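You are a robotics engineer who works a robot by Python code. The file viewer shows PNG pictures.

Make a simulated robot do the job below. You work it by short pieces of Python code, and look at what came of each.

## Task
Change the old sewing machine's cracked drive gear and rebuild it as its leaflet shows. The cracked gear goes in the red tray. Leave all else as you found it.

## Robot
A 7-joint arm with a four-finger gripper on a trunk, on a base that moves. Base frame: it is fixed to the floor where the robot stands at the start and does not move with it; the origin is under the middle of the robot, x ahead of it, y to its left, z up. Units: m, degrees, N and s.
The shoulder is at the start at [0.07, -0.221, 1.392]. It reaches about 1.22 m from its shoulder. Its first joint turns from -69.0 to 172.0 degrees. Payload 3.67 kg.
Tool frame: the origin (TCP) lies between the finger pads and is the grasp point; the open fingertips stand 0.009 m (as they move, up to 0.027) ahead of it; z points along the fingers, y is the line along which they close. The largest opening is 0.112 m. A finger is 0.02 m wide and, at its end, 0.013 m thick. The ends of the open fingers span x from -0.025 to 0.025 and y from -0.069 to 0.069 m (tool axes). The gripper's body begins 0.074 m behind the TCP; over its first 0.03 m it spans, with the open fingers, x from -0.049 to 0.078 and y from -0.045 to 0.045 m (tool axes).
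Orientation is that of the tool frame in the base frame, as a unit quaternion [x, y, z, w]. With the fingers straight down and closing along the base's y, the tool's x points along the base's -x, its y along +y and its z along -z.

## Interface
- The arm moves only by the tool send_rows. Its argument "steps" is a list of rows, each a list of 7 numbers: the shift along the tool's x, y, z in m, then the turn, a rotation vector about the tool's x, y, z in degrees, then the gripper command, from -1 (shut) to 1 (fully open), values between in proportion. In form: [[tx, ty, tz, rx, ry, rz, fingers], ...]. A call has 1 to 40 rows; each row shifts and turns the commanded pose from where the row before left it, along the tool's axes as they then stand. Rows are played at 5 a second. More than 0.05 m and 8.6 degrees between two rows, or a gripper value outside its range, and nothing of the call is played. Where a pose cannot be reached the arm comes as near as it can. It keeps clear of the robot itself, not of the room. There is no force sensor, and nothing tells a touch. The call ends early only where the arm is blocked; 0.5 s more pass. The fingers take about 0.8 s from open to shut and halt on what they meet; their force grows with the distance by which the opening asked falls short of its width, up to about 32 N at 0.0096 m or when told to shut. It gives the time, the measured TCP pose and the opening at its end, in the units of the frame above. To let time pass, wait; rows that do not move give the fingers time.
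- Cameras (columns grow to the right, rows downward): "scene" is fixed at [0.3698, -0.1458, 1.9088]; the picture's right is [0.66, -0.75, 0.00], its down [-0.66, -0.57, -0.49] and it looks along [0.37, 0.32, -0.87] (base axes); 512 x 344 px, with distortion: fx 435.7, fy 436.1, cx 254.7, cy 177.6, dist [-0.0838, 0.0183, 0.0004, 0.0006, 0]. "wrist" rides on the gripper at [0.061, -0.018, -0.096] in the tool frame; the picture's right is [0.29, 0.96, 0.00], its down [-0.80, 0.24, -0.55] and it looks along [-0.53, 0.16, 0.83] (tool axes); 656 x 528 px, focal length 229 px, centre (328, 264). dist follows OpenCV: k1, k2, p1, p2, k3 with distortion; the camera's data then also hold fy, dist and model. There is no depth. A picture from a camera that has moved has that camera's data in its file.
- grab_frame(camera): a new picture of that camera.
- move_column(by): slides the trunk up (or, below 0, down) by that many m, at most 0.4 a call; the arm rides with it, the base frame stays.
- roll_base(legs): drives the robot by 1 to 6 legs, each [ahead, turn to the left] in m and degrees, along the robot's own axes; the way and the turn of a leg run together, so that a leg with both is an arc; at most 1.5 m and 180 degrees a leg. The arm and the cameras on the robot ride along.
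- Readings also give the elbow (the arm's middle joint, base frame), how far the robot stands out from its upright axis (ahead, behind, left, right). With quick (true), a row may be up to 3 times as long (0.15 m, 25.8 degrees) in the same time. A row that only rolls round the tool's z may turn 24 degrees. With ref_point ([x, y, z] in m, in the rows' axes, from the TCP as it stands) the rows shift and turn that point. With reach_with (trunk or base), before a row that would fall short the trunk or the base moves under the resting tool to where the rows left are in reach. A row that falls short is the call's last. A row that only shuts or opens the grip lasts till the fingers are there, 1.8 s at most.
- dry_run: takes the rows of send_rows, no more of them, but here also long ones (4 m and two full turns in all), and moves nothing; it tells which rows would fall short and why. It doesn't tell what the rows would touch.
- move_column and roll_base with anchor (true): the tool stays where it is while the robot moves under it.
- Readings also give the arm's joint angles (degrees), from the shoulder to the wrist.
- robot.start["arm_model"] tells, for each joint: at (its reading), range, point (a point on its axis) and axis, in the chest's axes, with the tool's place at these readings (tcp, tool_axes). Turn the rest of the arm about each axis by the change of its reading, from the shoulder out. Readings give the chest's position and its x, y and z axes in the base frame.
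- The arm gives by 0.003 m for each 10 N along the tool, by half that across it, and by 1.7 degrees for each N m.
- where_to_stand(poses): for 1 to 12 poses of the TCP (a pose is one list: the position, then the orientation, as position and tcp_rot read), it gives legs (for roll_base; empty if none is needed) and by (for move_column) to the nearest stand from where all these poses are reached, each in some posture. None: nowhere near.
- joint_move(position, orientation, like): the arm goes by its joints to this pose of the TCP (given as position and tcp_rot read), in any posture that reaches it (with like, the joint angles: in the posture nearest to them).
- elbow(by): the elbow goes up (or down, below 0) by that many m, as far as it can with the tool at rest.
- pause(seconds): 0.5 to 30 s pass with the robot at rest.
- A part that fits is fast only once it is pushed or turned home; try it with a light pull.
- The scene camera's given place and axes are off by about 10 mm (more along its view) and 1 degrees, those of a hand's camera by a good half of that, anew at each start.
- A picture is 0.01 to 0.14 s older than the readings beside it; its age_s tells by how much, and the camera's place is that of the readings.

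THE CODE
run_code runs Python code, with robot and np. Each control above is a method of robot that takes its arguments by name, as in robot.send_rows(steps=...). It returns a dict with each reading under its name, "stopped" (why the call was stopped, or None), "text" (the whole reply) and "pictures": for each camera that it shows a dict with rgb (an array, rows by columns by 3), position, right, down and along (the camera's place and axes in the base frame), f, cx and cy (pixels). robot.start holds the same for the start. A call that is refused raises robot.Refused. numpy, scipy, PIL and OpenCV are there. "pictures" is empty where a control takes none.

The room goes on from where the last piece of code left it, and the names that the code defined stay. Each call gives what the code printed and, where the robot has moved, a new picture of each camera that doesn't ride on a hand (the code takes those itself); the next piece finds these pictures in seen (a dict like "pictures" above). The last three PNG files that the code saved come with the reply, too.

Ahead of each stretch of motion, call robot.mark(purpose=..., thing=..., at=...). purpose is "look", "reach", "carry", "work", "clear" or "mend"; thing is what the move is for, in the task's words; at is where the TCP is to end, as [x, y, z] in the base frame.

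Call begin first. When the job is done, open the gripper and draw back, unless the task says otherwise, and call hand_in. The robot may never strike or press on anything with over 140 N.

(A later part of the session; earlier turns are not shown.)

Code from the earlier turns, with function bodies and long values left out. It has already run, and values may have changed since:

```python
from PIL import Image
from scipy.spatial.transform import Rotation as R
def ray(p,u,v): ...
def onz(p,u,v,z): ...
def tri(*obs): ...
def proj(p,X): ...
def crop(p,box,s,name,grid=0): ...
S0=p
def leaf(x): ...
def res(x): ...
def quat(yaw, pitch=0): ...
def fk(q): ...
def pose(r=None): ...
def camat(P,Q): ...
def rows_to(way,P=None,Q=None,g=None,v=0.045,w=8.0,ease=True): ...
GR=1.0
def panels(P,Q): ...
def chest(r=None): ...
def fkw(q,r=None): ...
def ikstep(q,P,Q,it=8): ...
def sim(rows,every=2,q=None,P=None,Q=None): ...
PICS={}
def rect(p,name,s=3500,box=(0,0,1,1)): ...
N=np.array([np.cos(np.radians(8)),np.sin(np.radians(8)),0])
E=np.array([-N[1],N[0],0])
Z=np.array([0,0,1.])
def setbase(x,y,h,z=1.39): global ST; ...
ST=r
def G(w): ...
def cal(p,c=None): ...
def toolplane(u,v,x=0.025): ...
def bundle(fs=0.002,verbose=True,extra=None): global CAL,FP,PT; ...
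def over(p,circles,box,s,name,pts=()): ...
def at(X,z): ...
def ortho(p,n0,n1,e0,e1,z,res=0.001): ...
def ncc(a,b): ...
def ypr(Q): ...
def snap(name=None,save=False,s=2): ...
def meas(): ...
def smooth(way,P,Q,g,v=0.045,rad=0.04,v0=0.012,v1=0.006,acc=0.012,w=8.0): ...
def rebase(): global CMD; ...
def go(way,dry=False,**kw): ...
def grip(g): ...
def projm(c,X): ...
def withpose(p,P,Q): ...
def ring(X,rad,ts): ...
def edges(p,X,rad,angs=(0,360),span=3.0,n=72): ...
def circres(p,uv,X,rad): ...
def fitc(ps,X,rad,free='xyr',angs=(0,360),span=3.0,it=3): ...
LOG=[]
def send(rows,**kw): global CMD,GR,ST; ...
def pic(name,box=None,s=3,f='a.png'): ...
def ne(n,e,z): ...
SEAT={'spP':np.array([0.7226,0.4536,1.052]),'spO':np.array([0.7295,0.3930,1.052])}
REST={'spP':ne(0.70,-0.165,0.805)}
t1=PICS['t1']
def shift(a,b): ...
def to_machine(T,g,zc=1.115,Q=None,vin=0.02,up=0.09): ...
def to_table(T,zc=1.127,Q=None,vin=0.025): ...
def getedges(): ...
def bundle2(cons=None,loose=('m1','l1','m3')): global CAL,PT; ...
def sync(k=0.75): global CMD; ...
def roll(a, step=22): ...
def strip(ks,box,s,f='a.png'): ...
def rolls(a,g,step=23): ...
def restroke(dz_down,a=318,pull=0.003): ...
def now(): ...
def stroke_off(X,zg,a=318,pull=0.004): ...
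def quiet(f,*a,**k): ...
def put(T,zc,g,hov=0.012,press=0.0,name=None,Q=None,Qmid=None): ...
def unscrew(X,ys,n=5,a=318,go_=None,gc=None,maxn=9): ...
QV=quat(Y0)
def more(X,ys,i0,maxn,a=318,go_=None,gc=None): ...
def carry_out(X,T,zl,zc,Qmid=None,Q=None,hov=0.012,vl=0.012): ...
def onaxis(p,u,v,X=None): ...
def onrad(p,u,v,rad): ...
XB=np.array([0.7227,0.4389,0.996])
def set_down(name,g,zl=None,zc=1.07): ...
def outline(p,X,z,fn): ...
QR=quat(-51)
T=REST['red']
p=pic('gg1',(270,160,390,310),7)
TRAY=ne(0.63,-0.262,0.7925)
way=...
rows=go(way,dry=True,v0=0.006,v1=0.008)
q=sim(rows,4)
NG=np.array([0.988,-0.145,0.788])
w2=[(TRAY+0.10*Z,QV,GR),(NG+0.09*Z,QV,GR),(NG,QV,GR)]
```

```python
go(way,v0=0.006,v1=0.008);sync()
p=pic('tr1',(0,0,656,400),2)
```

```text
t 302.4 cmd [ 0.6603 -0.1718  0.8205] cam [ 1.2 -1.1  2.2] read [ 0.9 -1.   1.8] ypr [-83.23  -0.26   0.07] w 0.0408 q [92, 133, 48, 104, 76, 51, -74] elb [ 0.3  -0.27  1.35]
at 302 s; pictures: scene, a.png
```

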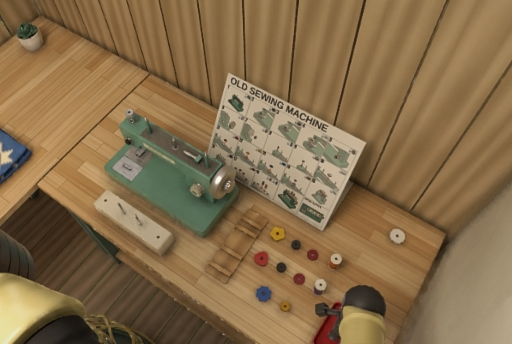

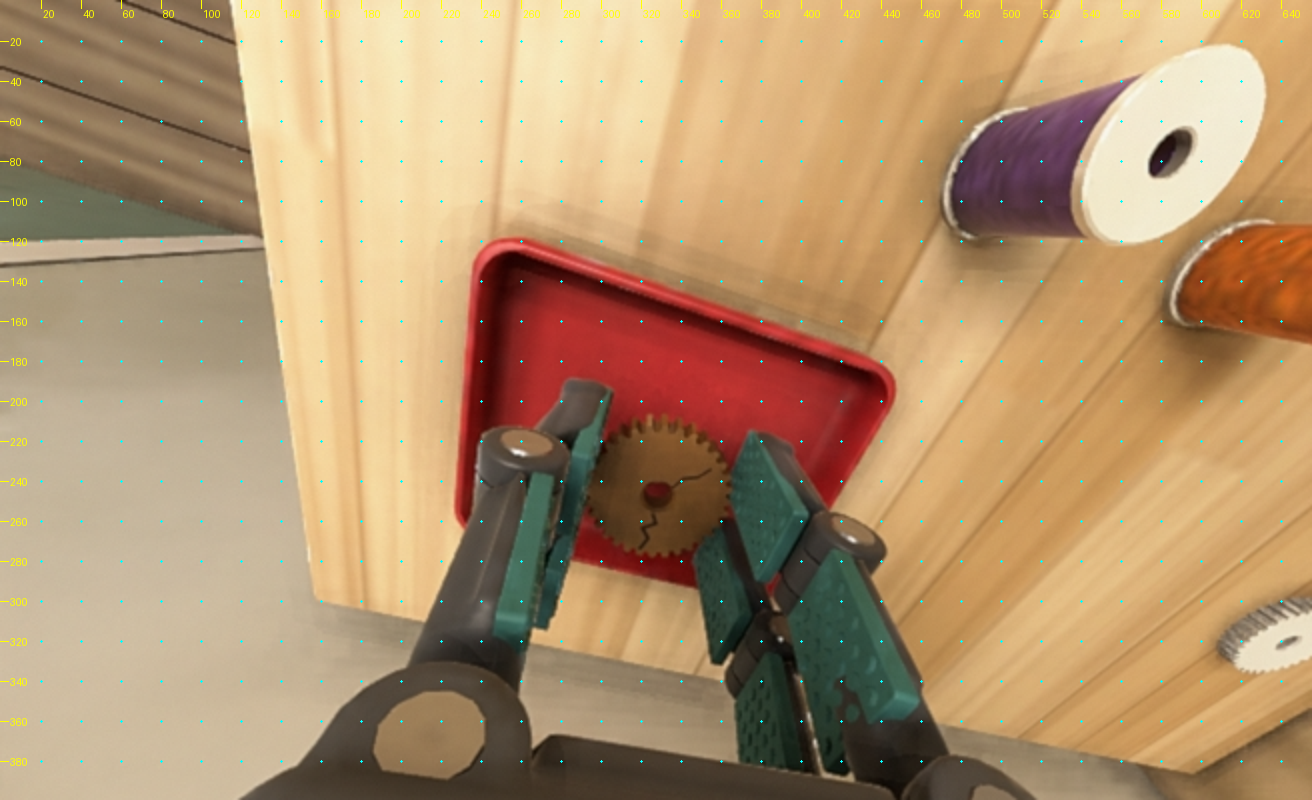

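```python
X=onz(cal(p),597,386,0.76);print('corner',X,X@N,X@E, 'gear',NG@N,onz(cal(p),644,320,0.77))
X=onz(cal(t1),640,334,0.76);print(X@N)
send(go([(at(TRAY,0.7915),QV,GR,0.01)],dry=True,v0=0.006,v1=0.003));pic('tr2')
robot.mark(purpose="clear",thing="cracked gear",at=at(TRAY,0.85).tolist())
grip(G(0.056));pic('tr3')
strip(['tr2','tr3'],(200,110,480,350),2.4)
```

```text
corner [ 1.0843 -0.2468  0.76  ] 1.0394213791303437 -0.3952798077403864 gear 0.9582047522774619 [ 0.9801 -0.1425  0.77  ]
1.0439332071785505
t 303.7 cmd [ 0.6603 -0.1718  0.7915] cam [ 1.2  1.7 -0.4] read [-0.2  0.2 -0.3] ypr [-83.17  -0.17   0.07] w 0.0408 q [96, 132, 43, 101, 75, 49, -74] elb [ 0.31 -0.27  1.34]
t 304.8 cmd [ 0.6603 -0.1718  0.7915] cam [-0.2  1.9 -0.1] read [-0.7  1.7 -1.3] ypr [-83.7   -0.11  -0.  ] w 0.0558 q [96, 132, 43, 100, 75, 49, -74] elb [ 0.31 -0.27  1.33]
at 305 s; pictures: scene, a.png
```

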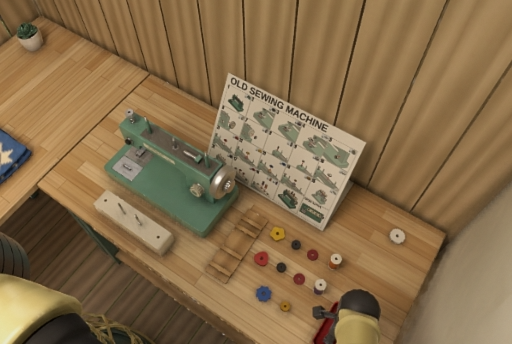

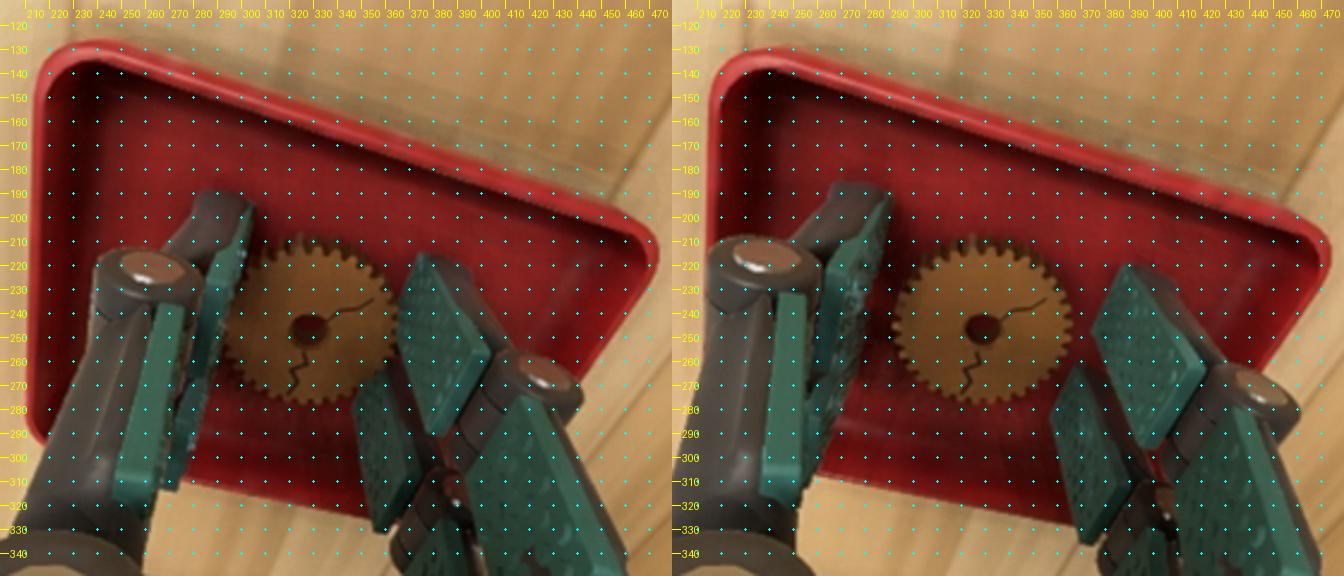

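```python
NG=np.array([0.984,-0.144,0.788])
robot.mark(purpose="reach",thing="new gear",at=NG.tolist())
go([(at(TRAY,0.865),QV,GR,0.025,0.03),(at(NG,0.865),QV,G(0.06),0.04,0.035),(at(NG,0.812),QV,G(0.06),0.02)],v1=0.008);sync()
p=pic('ng1')
a=fitc(p,at(NG,0.769),0.0215,'xyr',angs=(170,380),span=7)
over(p,[(*a,'lime')],(260,160,400,310),6,'a.png')
```

```text
t 308.5 cmd [ 0.984 -0.144  0.812] cam [ 1.6  0.4 -0.2] read [2.  0.8 0.2] ypr [-83.46   0.7   -0.4 ] w 0.0593 q [104, 104, 42, 74, 94, 55, -80] elb [ 0.55 -0.18  1.34]
  fit [ 0.9841 -0.1433  0.769 ] r 0.0209 n [62] mad 0.37 mm
at 309 s; pictures: scene, a.png
```

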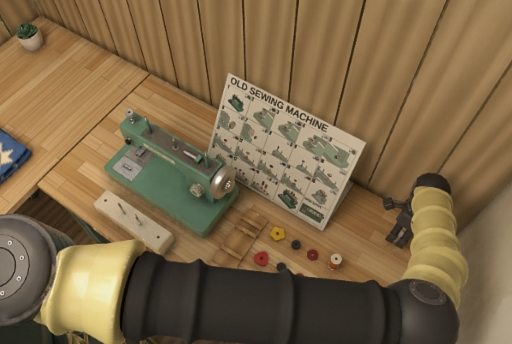

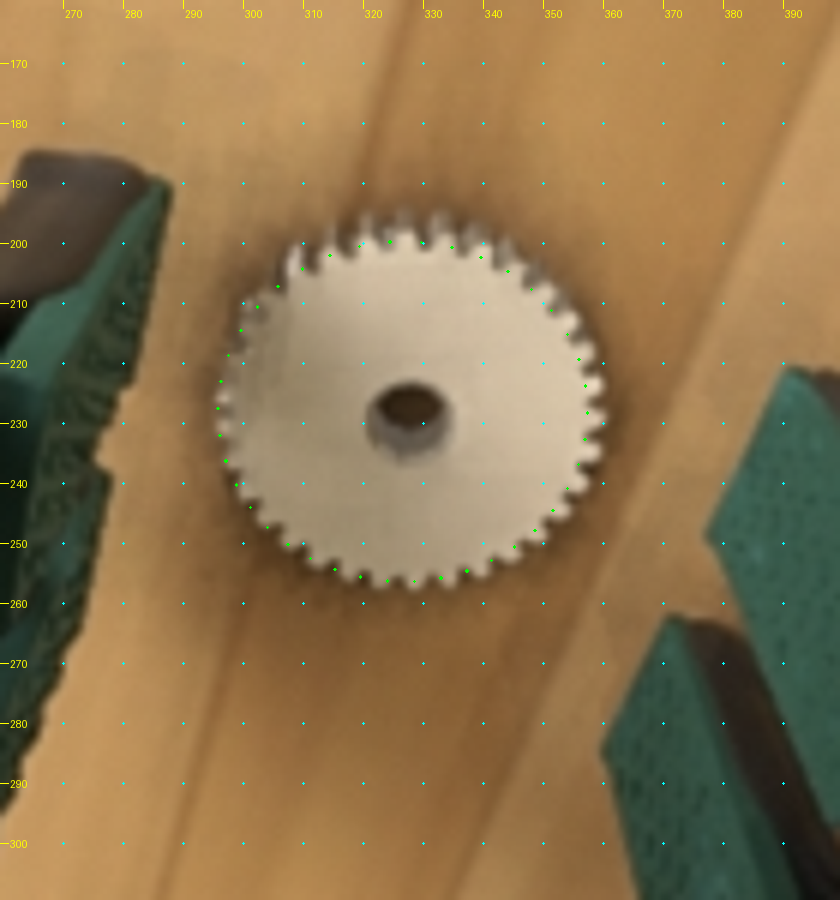

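```python
H=onz(cal(p),327.8,230,0.769);print(H,ypr(LOG[-1][5]),ypr(CMD[1]))
NG=at(H,0.7885)
send(go([(NG,QV,G(0.056),0.008)],dry=True,v0=0.006,v1=0.003));pic('k2')
grip(G(0.032));pic('ng_g')
robot.mark(purpose="carry",thing="new gear",at=SEAT['gear'].tolist())
assert ST['gripper_width']>0.038
go([(at(NG,0.86),QV,GR,0.02,0.03),(np.array([0.80,-0.10,0.95]),QV,GR,None,0.06),(np.array([0.735,0.17,1.075]),QV,GR,None,0.08),(at(XB,1.075),QV,GR,None,0.02),(at(XB,1.036),QV,GR,0.015)],v0=0.005,v1=0.006);sync()
pic('ng_h');strip(['k2','ng_g','ng_h'],(270,170,390,310),4)
```

```text
[ 0.9848 -0.1429  0.769 ] [-83.52   0.84  -0.44] [-83.49   0.31  -0.17]
t 311.4 cmd [ 0.9848 -0.1429  0.7885] cam [-4.8  3.3 -3.4] read [-4.5  2.8 -2.1] ypr [-83.84   1.71   0.42] w 0.0587 q [99, 96, 32, 66, 115, 44, -89] elb [ 0.6  -0.14  1.36]
t 312.4 cmd [ 0.9848 -0.1429  0.7885] cam [ 3.1  3.  -0. ] read [ 2.3  3.9 -0.5] ypr [-83.7    1.19  -0.26] w 0.0406 q [98, 93, 31, 64, 119, 44, -91] elb [ 0.62 -0.12  1.36]
STOPPED stopped in row 8: the arm was blocked; the commanded pose is now the measured one
t 314.5 cmd [0.7227 0.4389 1.036 ] cam [ 181.7 -568.9 -135.7] read [ 180.7 -567.2 -136.8] ypr [-83.61  -0.7    0.47] w 0.0406 q [96, 117, 60, 92, 83, 65, -72] elb [ 0.45 -0.24  1.35]
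Traceback (most recent call last):
  File "code80", line 8, in <module>
    go([(at(NG,0.86),QV,GR,0.02,0.03),(np.array([0.80,-0.10,0.95]),QV,GR,None,0.06),(np.array([0.735,0.17,1.075]),QV,GR,None,0.08),(at(XB,1.075),QV,GR,None,0.02),(at(XB,1.036),QV,GR,0.015)],v0=0.005,v1=0.006);sync()
    ~~^^^^^^^^^^^^^^^^^^^^^^^^^^^^^^^^^^^^^^^^^^^^^^^^^^^^^^^^^^^^^^^^^^^^^^^^^^^^^^^^^^^^^^^^^^^^^^^^^^^^^^^^^^^^^^^^^^^^^^^^^^^^^^^^^^^^^^^^^^^^^^^^^^^^^^^^^^^^^^^^^^^^^^^^^^^^^^^^^^^^^^^^^^^^^^^^^^^^^^^^^^
  File "code21", line 62, in go
    return send(rows)
  File "code24", line 14, in send
    if r['stopped']: raise RuntimeError('stopped')
                     ^^^^^^^^^^^^^^^^^^^^^^^^^^^^^
RuntimeError: stopped
at 314 s; pictures: scene
```

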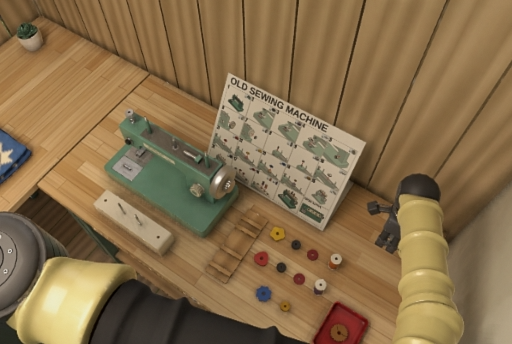

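```python
print(ST['text'])
pts=fkw(ST['joint angles'])[2];print([(round(x@N,3),round(x@E,3),round(x[2],3)) for x in pts])
p=pic('blk',(0,0,656,400),2)
S2=seen['scene'];d=np.abs(S2['rgb'].astype(int)-S0['rgb'].astype(int)).sum(2)
Image.fromarray(np.hstack([np.clip(d*2,0,255).astype('uint8')]*1)).resize((1024,688)).save('b.png')
strip(['ng1','k2','ng_g'],(270,170,390,310),3.5,'c.png')
```

```text
clock: 314.5
position: [0.9034, -0.1283, 0.8992]
tcp_rot: [0.668, 0.745, 0.0, 0.006]
gripper_width: 0.0406
joint angles: [96.4, 116.6, 60.0, 92.4, 82.6, 64.8, -71.5]
elbow: [0.4518, -0.2359, 1.3532]
joints allow a turn about the tool's z of: [250.0, -90.0]
trunk travel left (down, up): [-0.842, -0.002]
robot x, y, heading: [0.0396, 0.3417, 46.0]
stands out: [0.32, 0.28, 0.301, 1.007]
chest position: [0.0818, 0.3054, 1.3973]
chest axes: [[0.694, 0.72, -0.0001], [-0.7194, 0.6934, 0.0413], [0.0298, -0.0286, 0.9991]]
stopped in row 8: the arm was blocked; the commanded pose is now the measured one
[(np.float64(0.262), np.float64(0.227), np.float64(1.392)), (np.float64(0.315), np.float64(0.16), np.float64(1.388)), (np.float64(0.346), np.float64(0.007), np.float64(1.375)), (np.float64(0.45), np.float64(-0.34), np.float64(1.328)), (np.float64(0.592), np.float64(-0.336), np.float64(1.259)), (np.float64(0.876), np.float64(-0.252), np.float64(1.121)), (np.float64(0.877), np.float64(-0.252), np.float64(1.066))]
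at 314 s; pictures: a.png, b.png, c.png
```

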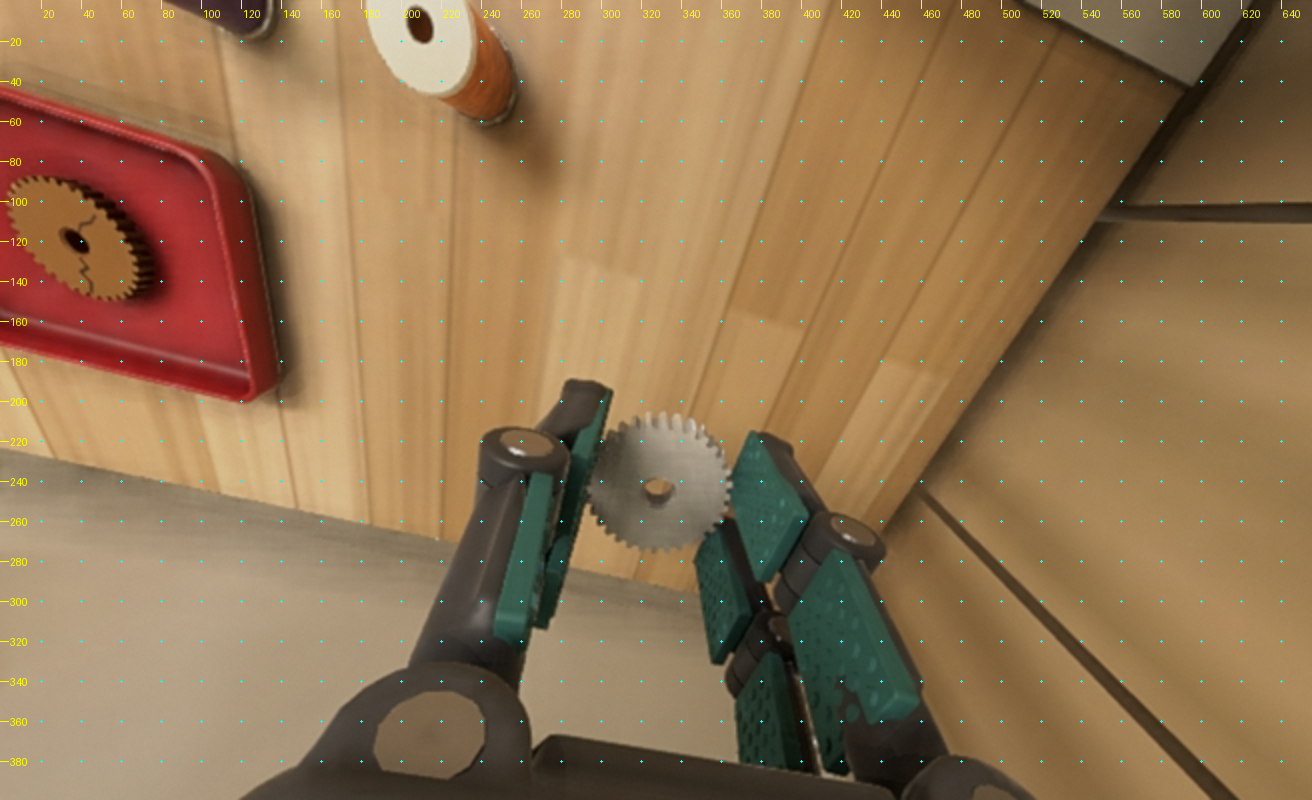

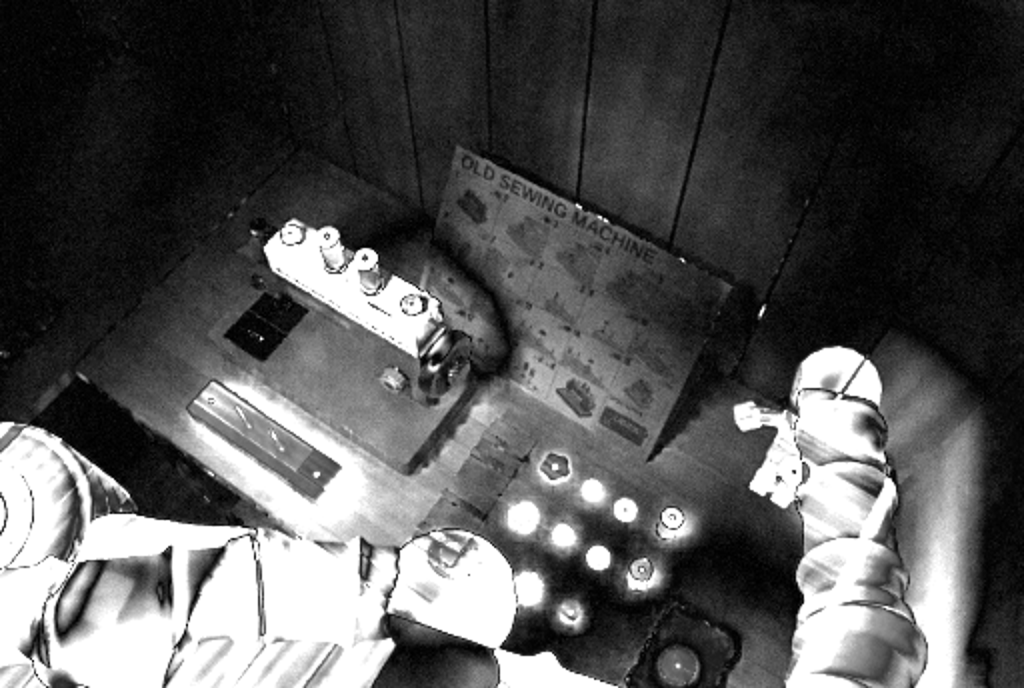

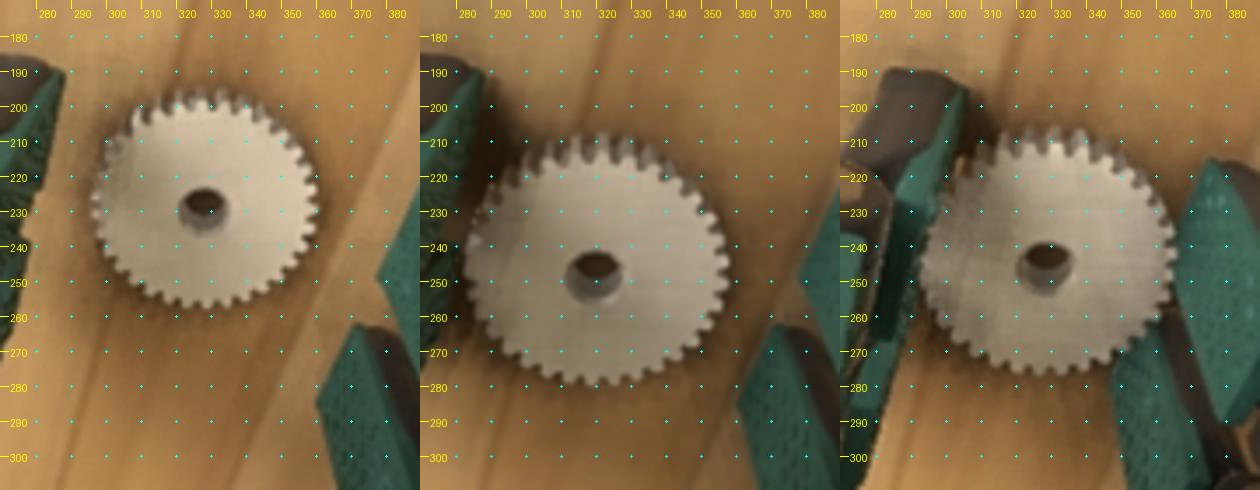

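```python
r=robot.pause(seconds=0.5);print(r['text']);ST=r
pts=fkw(ST['joint angles'])[2];print([(round(float(x@N),3),round(float(x@E),3),round(float(x[2]),3)) for x in pts])
```

```text
clock: 315.0
position: [0.9086, -0.1352, 0.8974]
tcp_rot: [0.669, 0.743, -0.001, 0.005]
gripper_width: 0.0406
joint angles: [96.9, 116.1, 59.3, 90.4, 83.5, 64.6, -72.7]
elbow: [0.4596, -0.2341, 1.3496]
trunk travel left (down, up): [-0.842, -0.002]
robot x, y, heading: [0.0396, 0.3418, 46.0]
stands out: [0.319, 0.28, 0.301, 1.017]
chest position: [0.0783, 0.3078, 1.3972]
chest axes: [[0.6933, 0.7207, 0.0001], [-0.7201, 0.6927, 0.039], [0.0281, -0.0271, 0.9992]]
[(0.259, 0.23, 1.392), (0.312, 0.163, 1.389), (0.344, 0.011, 1.375), (0.452, -0.335, 1.327), (0.594, -0.335, 1.258), (0.879, -0.259, 1.119), (0.88, -0.26, 1.064)]
at 315 s; pictures: scene
```

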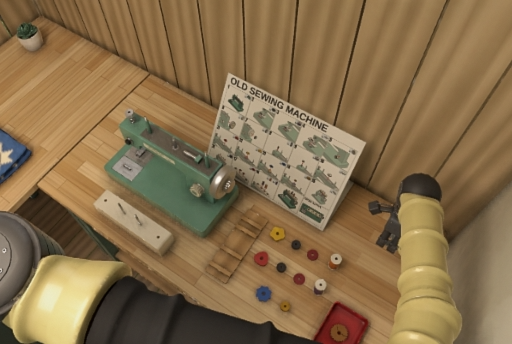

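```python
def lean(): return round(float(np.degrees(np.arcsin(ST['chest axes'][1][2]))),2)
rebase()
robot.mark(purpose="mend",thing="new gear, bring the robot upright",at=[0.76,0.03,0.99])
try:
    go([(np.array([0.83,-0.05,0.945]),QV,GR,0.013)],v0=0.005,v1=0.008,acc=0.004)
finally:
    print(lean(),ST['chest position'],[(round(float(x@E),3)) for x in fkw(ST['joint angles'])[2]])
```

```text
t 318.2 cmd [ 0.83  -0.05   0.945] cam [ 1.2 -3.   0.3] read [ 1.3 -3.3  0.2] ypr [-84.06  -0.44   0.31] w 0.0406 q [95, 121, 64, 106, 79, 69, -62] elb [ 0.42 -0.25  1.36]
1.46 [0.0649, 0.3208, 1.3968] [0.245, 0.178, 0.023, -0.332, -0.302, -0.167, -0.167]
at 318 s; pictures: scene
```

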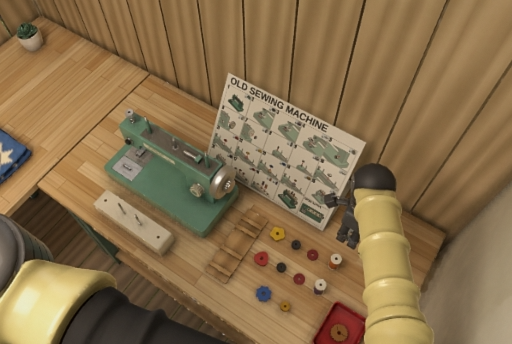

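```python
try:
    go([(np.array([0.765,0.06,1.01]),QV,GR,0.014),(np.array([0.735,0.22,1.075]),QV,GR,0.022)],v0=0.008,v1=0.01,acc=0.004)
finally:
    print(lean(),ST['chest position'],[(round(float(x@E),3)) for x in fkw(ST['joint angles'])[2]])
NOM={'chest position':[0.0402,0.3450,1.39],'chest axes':R.from_euler('z',46,degrees=True).as_matrix().T.tolist()}
rt=np.array([0.72,-0.694,0])
for n,q,P in [('spP',[92,120,44,106,73,48,-58],[0.717,-0.066,0.798]),('spO',[92,113,46,100,78,48,-58],[0.8005,-0.0546,0.798]),('fO',[96,108,40,101,76,47,-51],[0.787,0.006,0.786]),('nR',[129,126,29,103,61,71,-56],[0.777,0.061,0.788]),('yel',[98,99,35,107,70,47,-34],[0.7707,0.12,0.789]),('brass',[101,130,37,115,60,54,-52],[0.625,-0.023,0.788]),('tray',[96,132,43,100,75,49,-74],[0.66,-0.17,0.791]),('ng',[104,104,42,74,94,55,-80],[0.986,-0.1434,0.812]),('mach',[100,79,57,123,78,70,-4],[0.7227,0.4375,1.001])]:
    t,M,pts=fkw(q,NOM);print(n,((np.array(P)-t)*1000).round(),'tilt',np.degrees(M[:,2]@rt).round(1),'lat hand %.2f elbow %.2f'%((np.array(P)-NOM['chest position'])@rt,(pts[3]-NOM['chest position'])@rt))
```

```text
t 323.3 cmd [0.735 0.22  1.075] cam [ 0.8 -1.1 -0.2] read [ 2.   0.2 -1.3] ypr [-84.02  -0.43   0.16] w 0.0406 q [98, 109, 71, 129, 80, 83, -29] elb [ 0.51 -0.2   1.36]
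0.05 [0.0408, 0.3446, 1.3921] [0.271, 0.204, 0.057, -0.274, -0.162, 0.116, 0.116]
spP [ 2. -6. -9.] tilt 0.6 lat hand 0.77 elbow 0.68
spO [ 12. -12. -18.] tilt 1.6 lat hand 0.82 elbow 0.71
fO [-2. -8. -8.] tilt 0.8 lat hand 0.77 elbow 0.72
nR [4. 6. 7.] tilt -0.2 lat hand 0.73 elbow 0.65
yel [ 2. -0.  0.] tilt 0.9 lat hand 0.68 elbow 0.74
brass [-5. -1.  1.] tilt 0.2 lat hand 0.68 elbow 0.63
tray [-1.  9.  3.] tilt 0.7 lat hand 0.80 elbow 0.62
ng [ 33. -27. -41.] tilt 2.6 lat hand 1.02 elbow 0.73
mach [-5.  6.  3.] tilt 0.6 lat hand 0.43 elbow 0.73
at 323 s; pictures: scene
```

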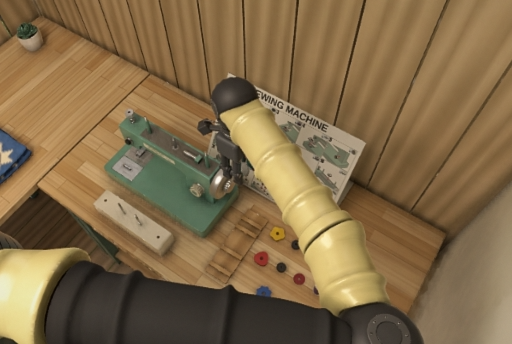

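```python
def sync(k=0.75,kq=0.4):
    global CMD
    P,Q,Pm,Qm,Pr,Qr=LOG[-1]
    Qa=R.concatenate([Qm,Qr]).mean();dq=(Qa*Q.inv()).as_rotvec()
    CMD=(P+k*((Pm+Pr)/2-P),R.from_rotvec(kq*dq)*Q)
sync(0.8,0.9)
robot.mark(purpose="carry",thing="new gear",at=SEAT['gear'].tolist())
go([(at(XB,1.075),QV,GR,None,0.02),(at(XB,1.031),QV,GR,0.015)],v1=0.006);sync();print(lean(),ypr(LOG[-1][5]))
p=pic('ng_h');strip(['gear_g','ng_h','yel_up'],(280,180,380,300),5)
```

```text
t 325.8 cmd [0.7227 0.4389 1.031 ] cam [ 0.9 -0.8 -1. ] read [ 0.4 -0.1 -1. ] ypr [-83.42  -0.23   0.1 ] w 0.0406 q [97, 80, 65, 124, 80, 74, -5] elb [ 0.7  -0.02  1.39]
0.05 [-83.51  -0.25   0.07]
at 326 s; pictures: scene, a.png
```

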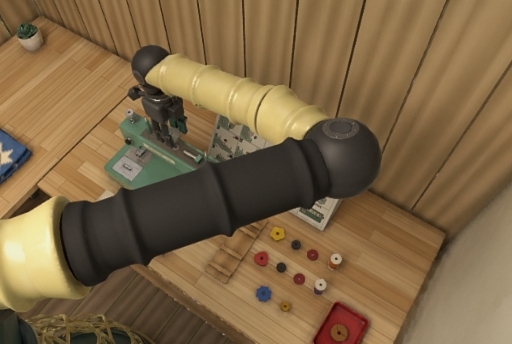

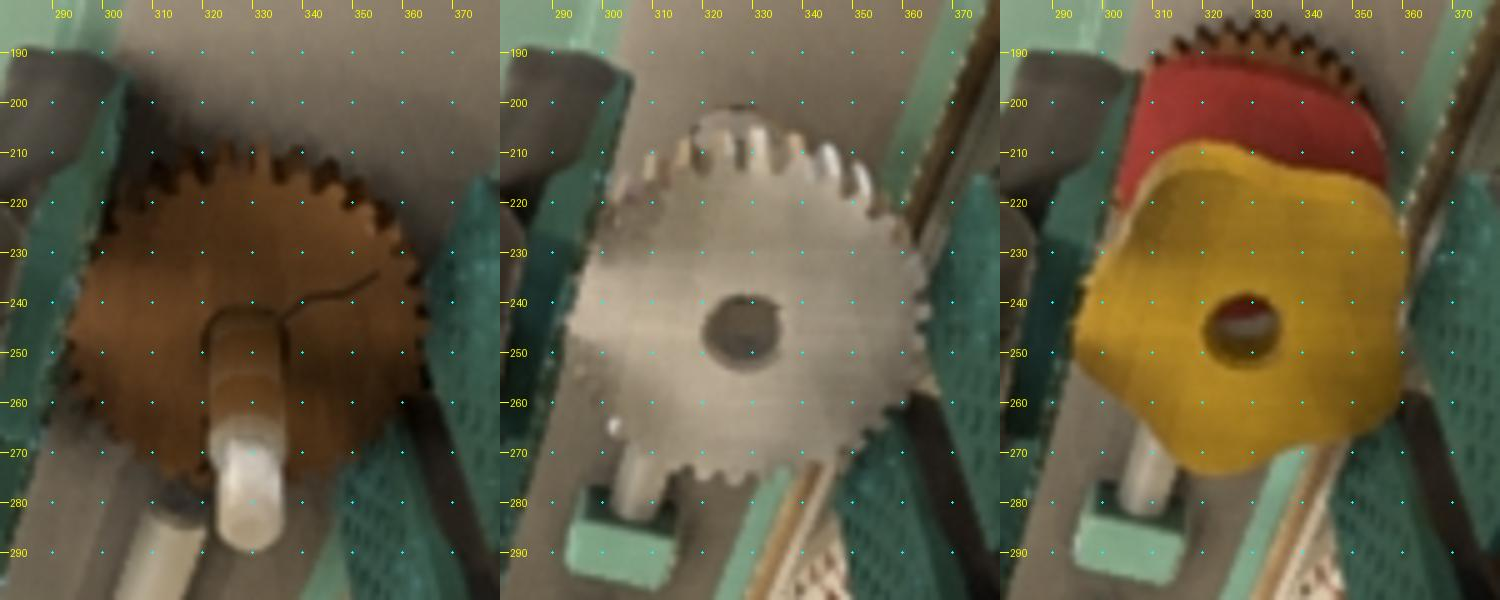

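```python
def inhand(p,u,v,dz):
    X=onz(cal(p),u,v,p['P'][2]+dz);return X-p['P']
print(inhand(PICS['gear_g'],328.5,248.7,-0.0185),inhand(p,328,246,-0.018),inhand(PICS['tr1'],327.7,246.7,-0.0185))
crop(PICS['tr1'],(305,225,350,270),10,'b.png',grid=5)
off=np.array([0,0.0006,0])
go([(at(XB,1.008)-off,QV,GR,0.005)],v0=0.004,v1=0.004)
p=pic('ng_i');strip(['gear_up1','ng_i'],(280,190,380,300),5)
```

```text
[ 0.     -0.0001 -0.0185] [-0.0011  0.0017 -0.018 ] [-0.0009  0.001  -0.0185]
t 327.3 cmd [0.7227 0.4383 1.008 ] cam [-0.1  0.2 -2.1] read [ 0.1  0.4 -1.1] ypr [-83.49  -0.15   0.1 ] w 0.0406 q [95, 79, 63, 124, 79, 72, -5] elb [ 0.7  -0.01  1.39]
at 327 s; pictures: scene, b.png, a.png
```

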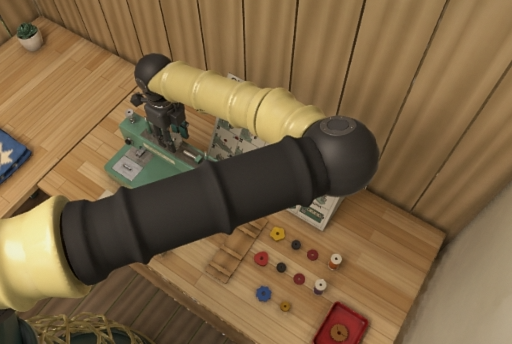

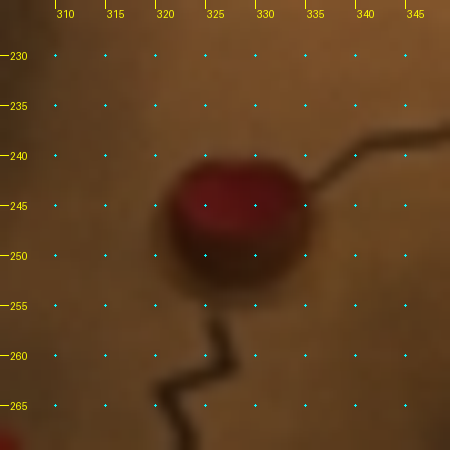

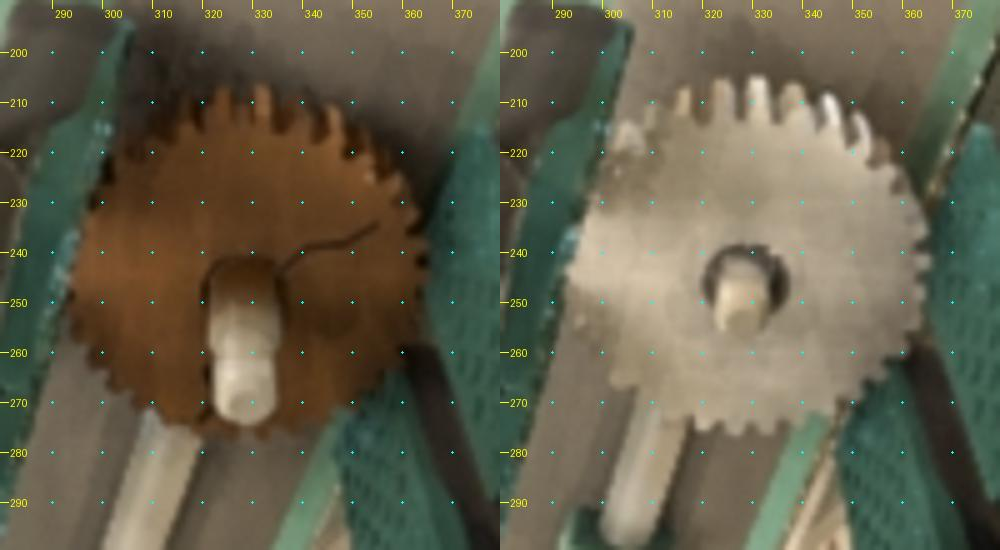

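```python
sync(0.6)
go([(at(XB,0.9755)-off,QV,GR,0.007)],v0=0.005,v1=0.003)
p=pic('ng_s');strip(['gear_g','ng_s'],(270,180,390,340),4)
```

```text
t 328.6 cmd [0.7227 0.4383 0.9755] cam [1.4 0.6 5.2] read [-0.1 -0.5  5.1] ypr [-83.45  -0.     0.18] w 0.0406 q [94, 78, 62, 122, 77, 69, -4] elb [ 0.7  -0.01  1.38]
at 329 s; pictures: scene, a.png
```

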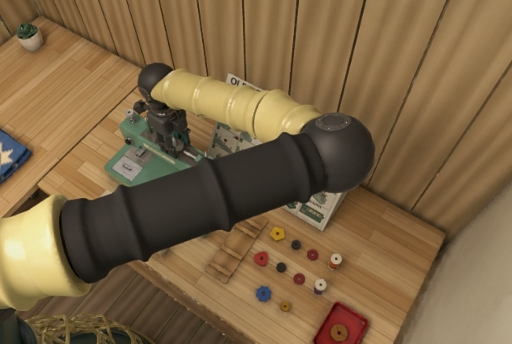

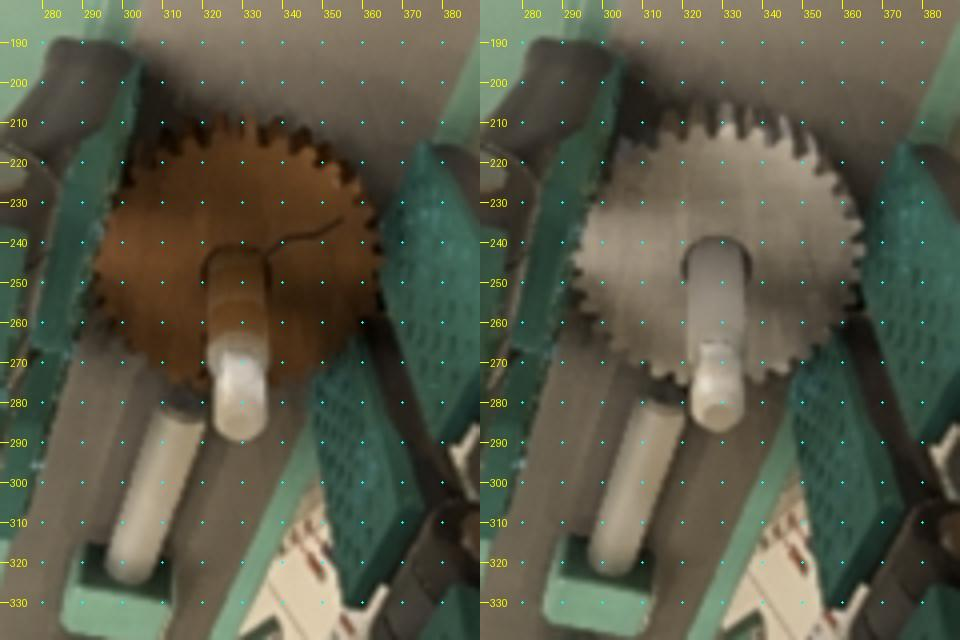

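```python
def release(g):
    d=now()[2]-CMD[0][2]
    send(([[0,0,-float(min(d-0.0005,0.006)),0,0,0,GR]] if d>0.0015 else [])+[[0,0,0,0,0,0,g]])
def fetch(name,g,zc=1.07,hov=0.016,Q=None,Qmid=None):
    Q=Q or QV;T=REST[name]
    go([(at(CMD[0],zc),CMD[1],GR,0.03,0.02),(np.array([0.735,0.20,zc]),Qmid or Q,g,None,0.08),(T+(hov+0.08)*Z,Q,g,None,0.05),(T+hov*Z,Q,g,0.025)],v1=0.008);sync();print('lean',lean())
    return pic(name+'_p')
robot.mark(purpose="clear",thing="new gear",at=at(XB,1.07).tolist())
release(G(0.056));pic('ng_r')
robot.mark(purpose="reach",thing="red cam",at=REST['red'].tolist())
p=fetch('red',G(0.054))
strip(['ng_r','red_p'],(270,170,390,330),4)
```

```text
t 329.5 cmd [0.7227 0.4383 0.9801] cam [ 0.1  1.6 -0.2] read [1.7 1.8 1.2] ypr [-83.35  -0.12  -0.03] w 0.0557 q [94, 78, 62, 122, 77, 69, -4] elb [ 0.7  -0.01  1.38]
t 333.6 cmd [0.6863 0.1082 0.804 ] cam [ 1.3 -0.3 -1.5] read [ 0.4 -2.6 -1.1] ypr [-83.27  -0.04  -0.16] w 0.0537 q [92, 107, 39, 117, 62, 48, -29] elb [ 0.52 -0.2   1.36]
lean 0.1
at 334 s; pictures: scene, a.png
```

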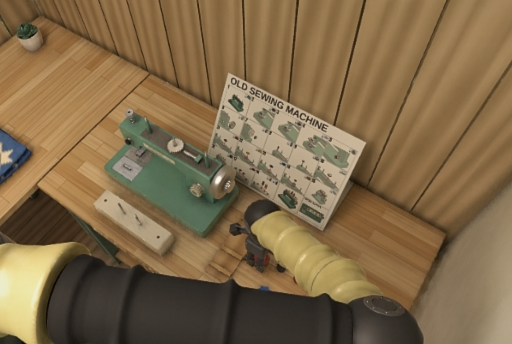

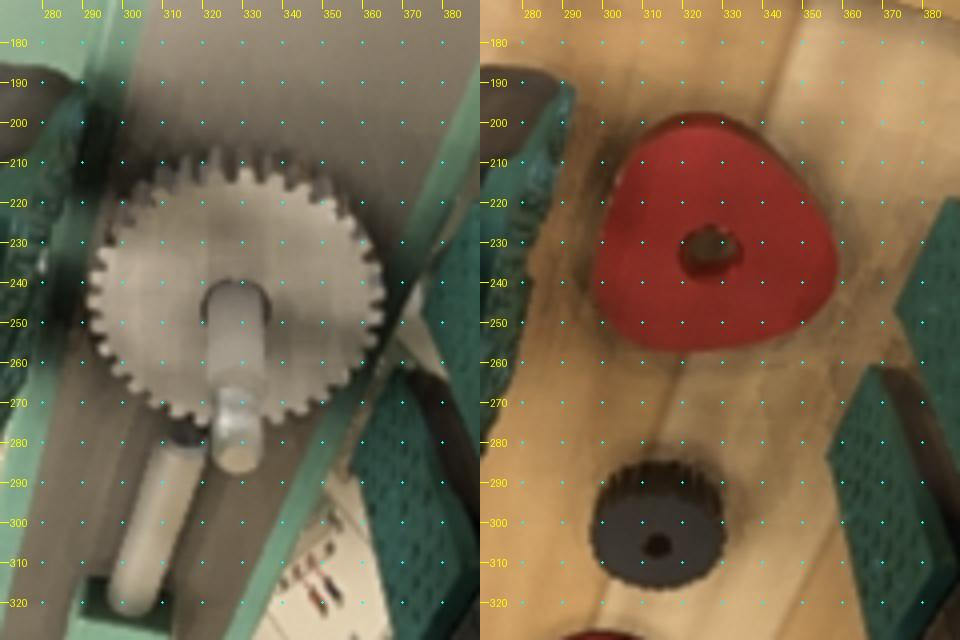

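```python
def hole(p,u,v,z): return onz(cal(p),u,v,z)
H=hole(p,327.2,232.2,0.7665);print(H,REST['red'],hole(PICS['red_rest'],328,245,0.7665))
def pick(name,T,gc):
    send(go([(T,CMD[1] if False else QV,GR,0.007)],dry=True,v0=0.006,v1=0.003)+[[0,0,0,0,0,0,gc]]);return pic(name+'_g2')
def bring(X,zh,zc=1.075,Q=None,Qmid=None):
    Q=Q or QV
    go([(CMD[0]+0.09*Z,CMD[1],GR,0.025,0.035),(np.array([0.735,0.20,zc]),Qmid or Q,GR,None,0.08),(at(X,zc),Q,GR,None,0.02),(at(X,zh),Q,GR,0.015)],v0=0.005,v1=0.006);sync()
pick('red',at((H+REST['red'])/2,0.788),G(0.031))
assert 0.037<ST['gripper_width']<0.042
robot.mark(purpose="carry",thing="red cam",at=SEAT['red'].tolist())
bring(XB,1.031,Q=QR,Qmid=quat(-70));pic('red_h2')
strip(['red_g2','red_up','red_h2'],(280,180,380,300),4.5)
```

```text
[0.6855 0.1087 0.7665] [0.6863 0.1082 0.788 ] [0.686  0.1092 0.7665]
t 335.3 cmd [0.6859 0.1084 0.788 ] cam [2.3 1.8 1. ] read [0.5 1.8 1.1] ypr [-83.34  -0.15  -0.06] w 0.0392 q [92, 105, 37, 116, 61, 46, -28] elb [ 0.54 -0.19  1.36]
t 339.4 cmd [0.7227 0.4389 1.031 ] cam [1.4 2.7 2.1] read [1.  2.5 1.8] ypr [-50.96   0.05  -0.27] w 0.0392 q [95, 80, 67, 124, 80, 75, -38] elb [ 0.7  -0.02  1.39]
at 339 s; pictures: scene, a.png
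```

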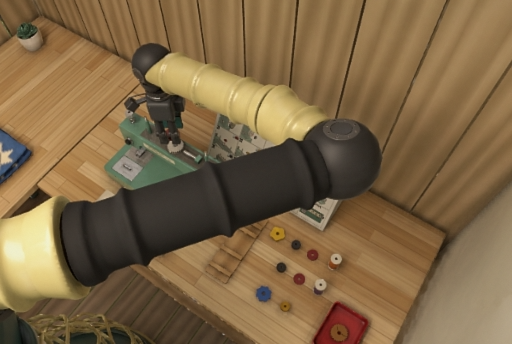

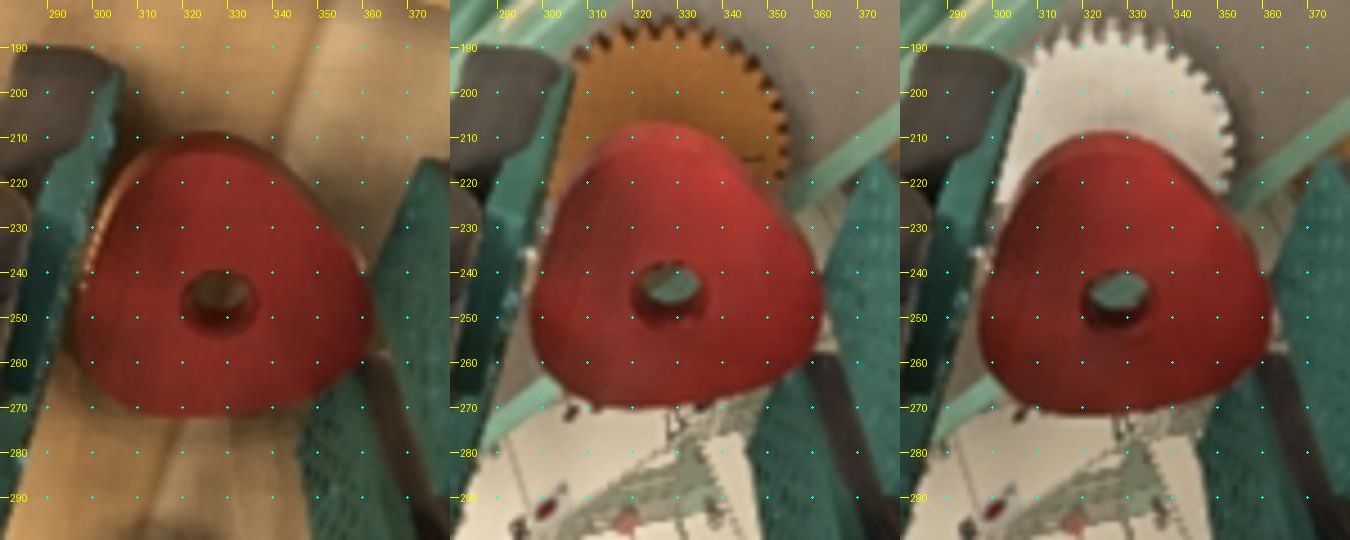

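```python
def slide_on(X,z0,zs,Q,press=0.003,zmid=None):
    go([(at(X,z0),Q,GR,0.004,0.001),(at(X,zmid),Q,GR,0.005)],v0=0.004,v1=0.005)
    e=now()[2]-CMD[0][2]
    pic('_mid')
    assert e<0.003,'held up'
    sync(0.5)
    go([(at(X,zs-press),Q,GR,0.007)],v0=0.005,v1=0.003);print('seat z',now()[2],'expected',zs)
slide_on(XB+np.array([0.0003,0.0004,0]),1.029,0.990,QR,zmid=1.011)
p=pic('red_s');strip(['_mid','red_g','red_s'],(280,190,380,310),4.5)
```

```text
t 340.7 cmd [0.723  0.4393 1.011 ] cam [-0.6 -0.6  0.8] read [-0.1 -0.2  1. ] ypr [-51.01   0.12  -0.15] w 0.0392 q [94, 80, 66, 124, 79, 72, -38] elb [ 0.7  -0.02  1.38]
t 341.7 cmd [0.723  0.4393 0.987 ] cam [0.2 0.4 2. ] read [-1.1  0.2  2.6] ypr [-50.98   0.2    0.09] w 0.0392 q [92, 79, 64, 123, 77, 70, -37] elb [ 0.7  -0.01  1.38]
seat z 0.9893100793505107 expected 0.99
at 342 s; pictures: scene, a.png
```

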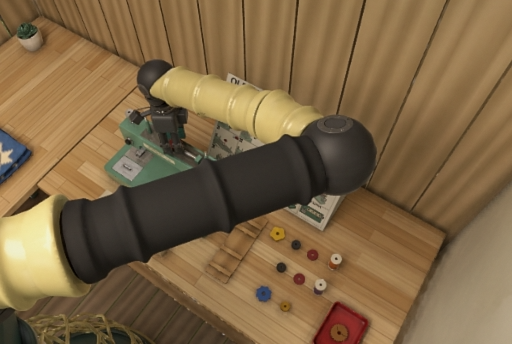

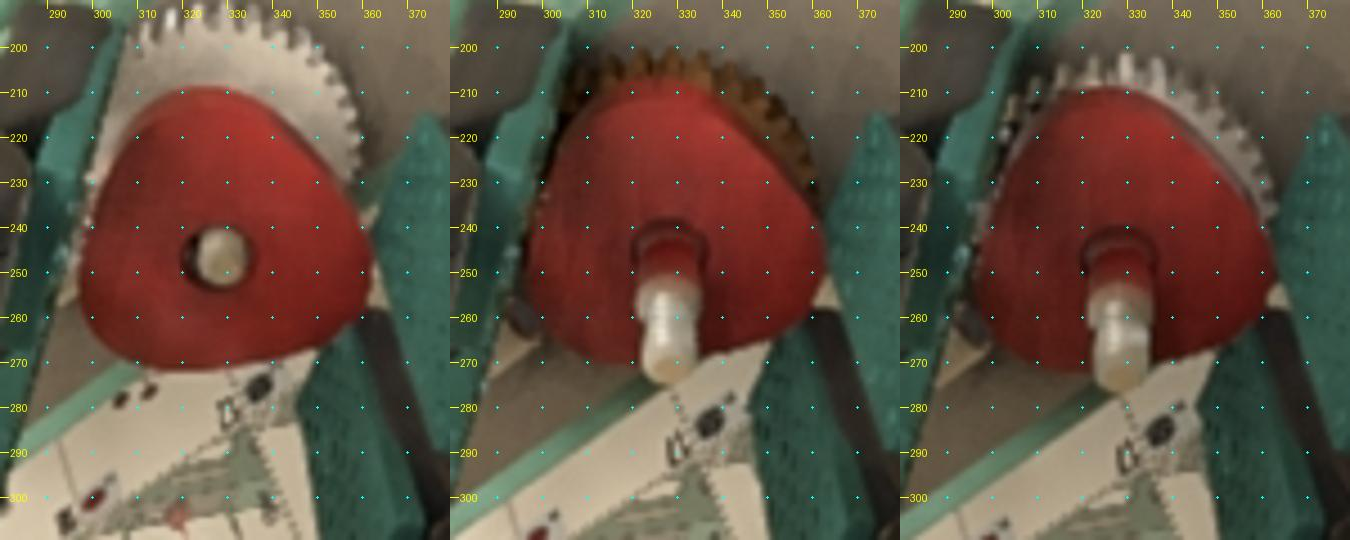

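```python
robot.mark(purpose="clear",thing="red cam",at=at(XB,1.07).tolist())
release(G(0.055))
robot.mark(purpose="reach",thing="yellow cam",at=REST['yel'].tolist())
p=fetch('yel',G(0.055))
def findhole(p,T,z,rad=0.005):
    X,_=fitc(p,at(T,z),rad,'xy',span=3);return X
H=findhole(p,REST['yel'],0.7665,0.0052);print(H,REST['yel'],findhole(PICS['yel_rest'],REST['yel'],0.7665,0.0052))
over(p,[(H,0.0052,'lime')],(280,180,380,300),5,'a.png')
```

```text
t 342.4 cmd [0.723  0.4393 0.9888] cam [-0.4 -1.2 -1.9] read [ 1.2 -0.9 -0.5] ypr [-50.96  -0.16   0.17] w 0.0553 q [92, 79, 64, 123, 77, 70, -37] elb [ 0.7  -0.01  1.38]
t 346.9 cmd [0.7706 0.1203 0.804 ] cam [-0.6  1.  -1.5] read [-1.8  0.  -1.6] ypr [-83.67   0.11   0.33] w 0.0553 q [89, 100, 45, 110, 70, 47, -32] elb [ 0.57 -0.16  1.37]
lean 0.73
  fit [0.7706 0.1207 0.7665] r 0.0052 n [64] mad 0.17 mm
  fit [0.7702 0.1203 0.7665] r 0.0052 n [47] mad 0.25 mm
[0.7706 0.1207 0.7665] [0.7706 0.1203 0.788 ] [0.7702 0.1203 0.7665]
at 347 s; pictures: scene, a.png
```

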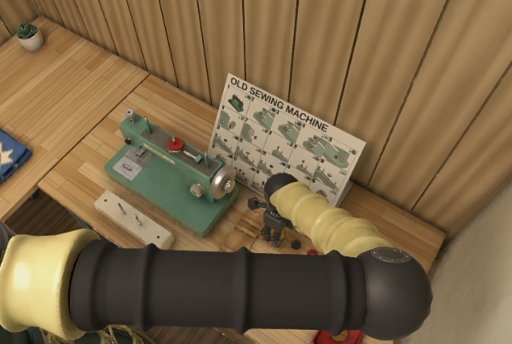

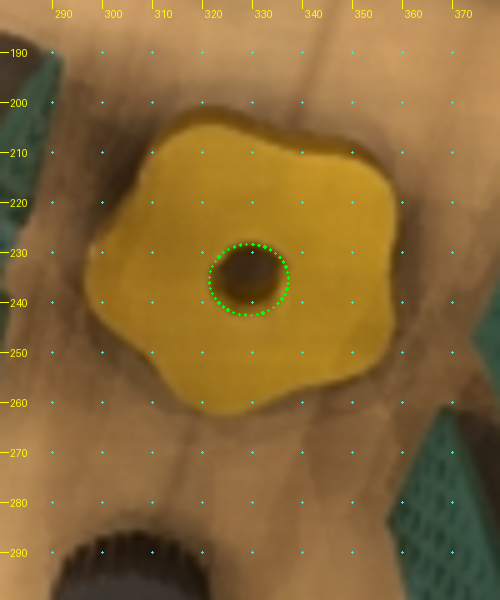

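```python
pick('yel',at(H,0.788),G(0.031))
assert 0.037<ST['gripper_width']<0.042
robot.mark(purpose="carry",thing="yellow cam",at=SEAT['yel'].tolist())
bring(XB,1.032);p=pic('yel_h2')
H1=findhole(p,p['P'],p['P'][2]-0.0215,0.0052)-p['P'];q=PICS['yel_up'];H0=findhole(q,q['P'],q['P'][2]-0.0215,0.0052)-q['P'];print(H1*1000,H0*1000)
strip(['yel_g2','yel_up','yel_h2'],(280,180,380,300),4.5)
```

```text
t 349.0 cmd [0.7706 0.1207 0.788 ] cam [-0.1 -0.5  1. ] read [-0.4 -0.5  0.4] ypr [-83.63  -0.11  -0.1 ] w 0.0388 q [89, 98, 43, 107, 72, 44, -34] elb [ 0.59 -0.15  1.37]
t 353.6 cmd [0.7227 0.4389 1.032 ] cam [ 0.8 -0.9  0.8] read [ 1.1 -1.6  1.3] ypr [-83.5   -0.04  -0.02] w 0.0388 q [97, 80, 65, 125, 80, 75, -5] elb [ 0.7  -0.02  1.39]
  fit [0.7233 0.4378 1.0113] r 0.0052 n [56] mad 0.08 mm
  fit [0.7228 0.4388 1.0085] r 0.0052 n [70] mad 0.16 mm
[ -0.072   -0.1229 -21.5   ] [  0.0526  -0.0818 -21.5   ]
at 354 s; pictures: scene, a.png
```

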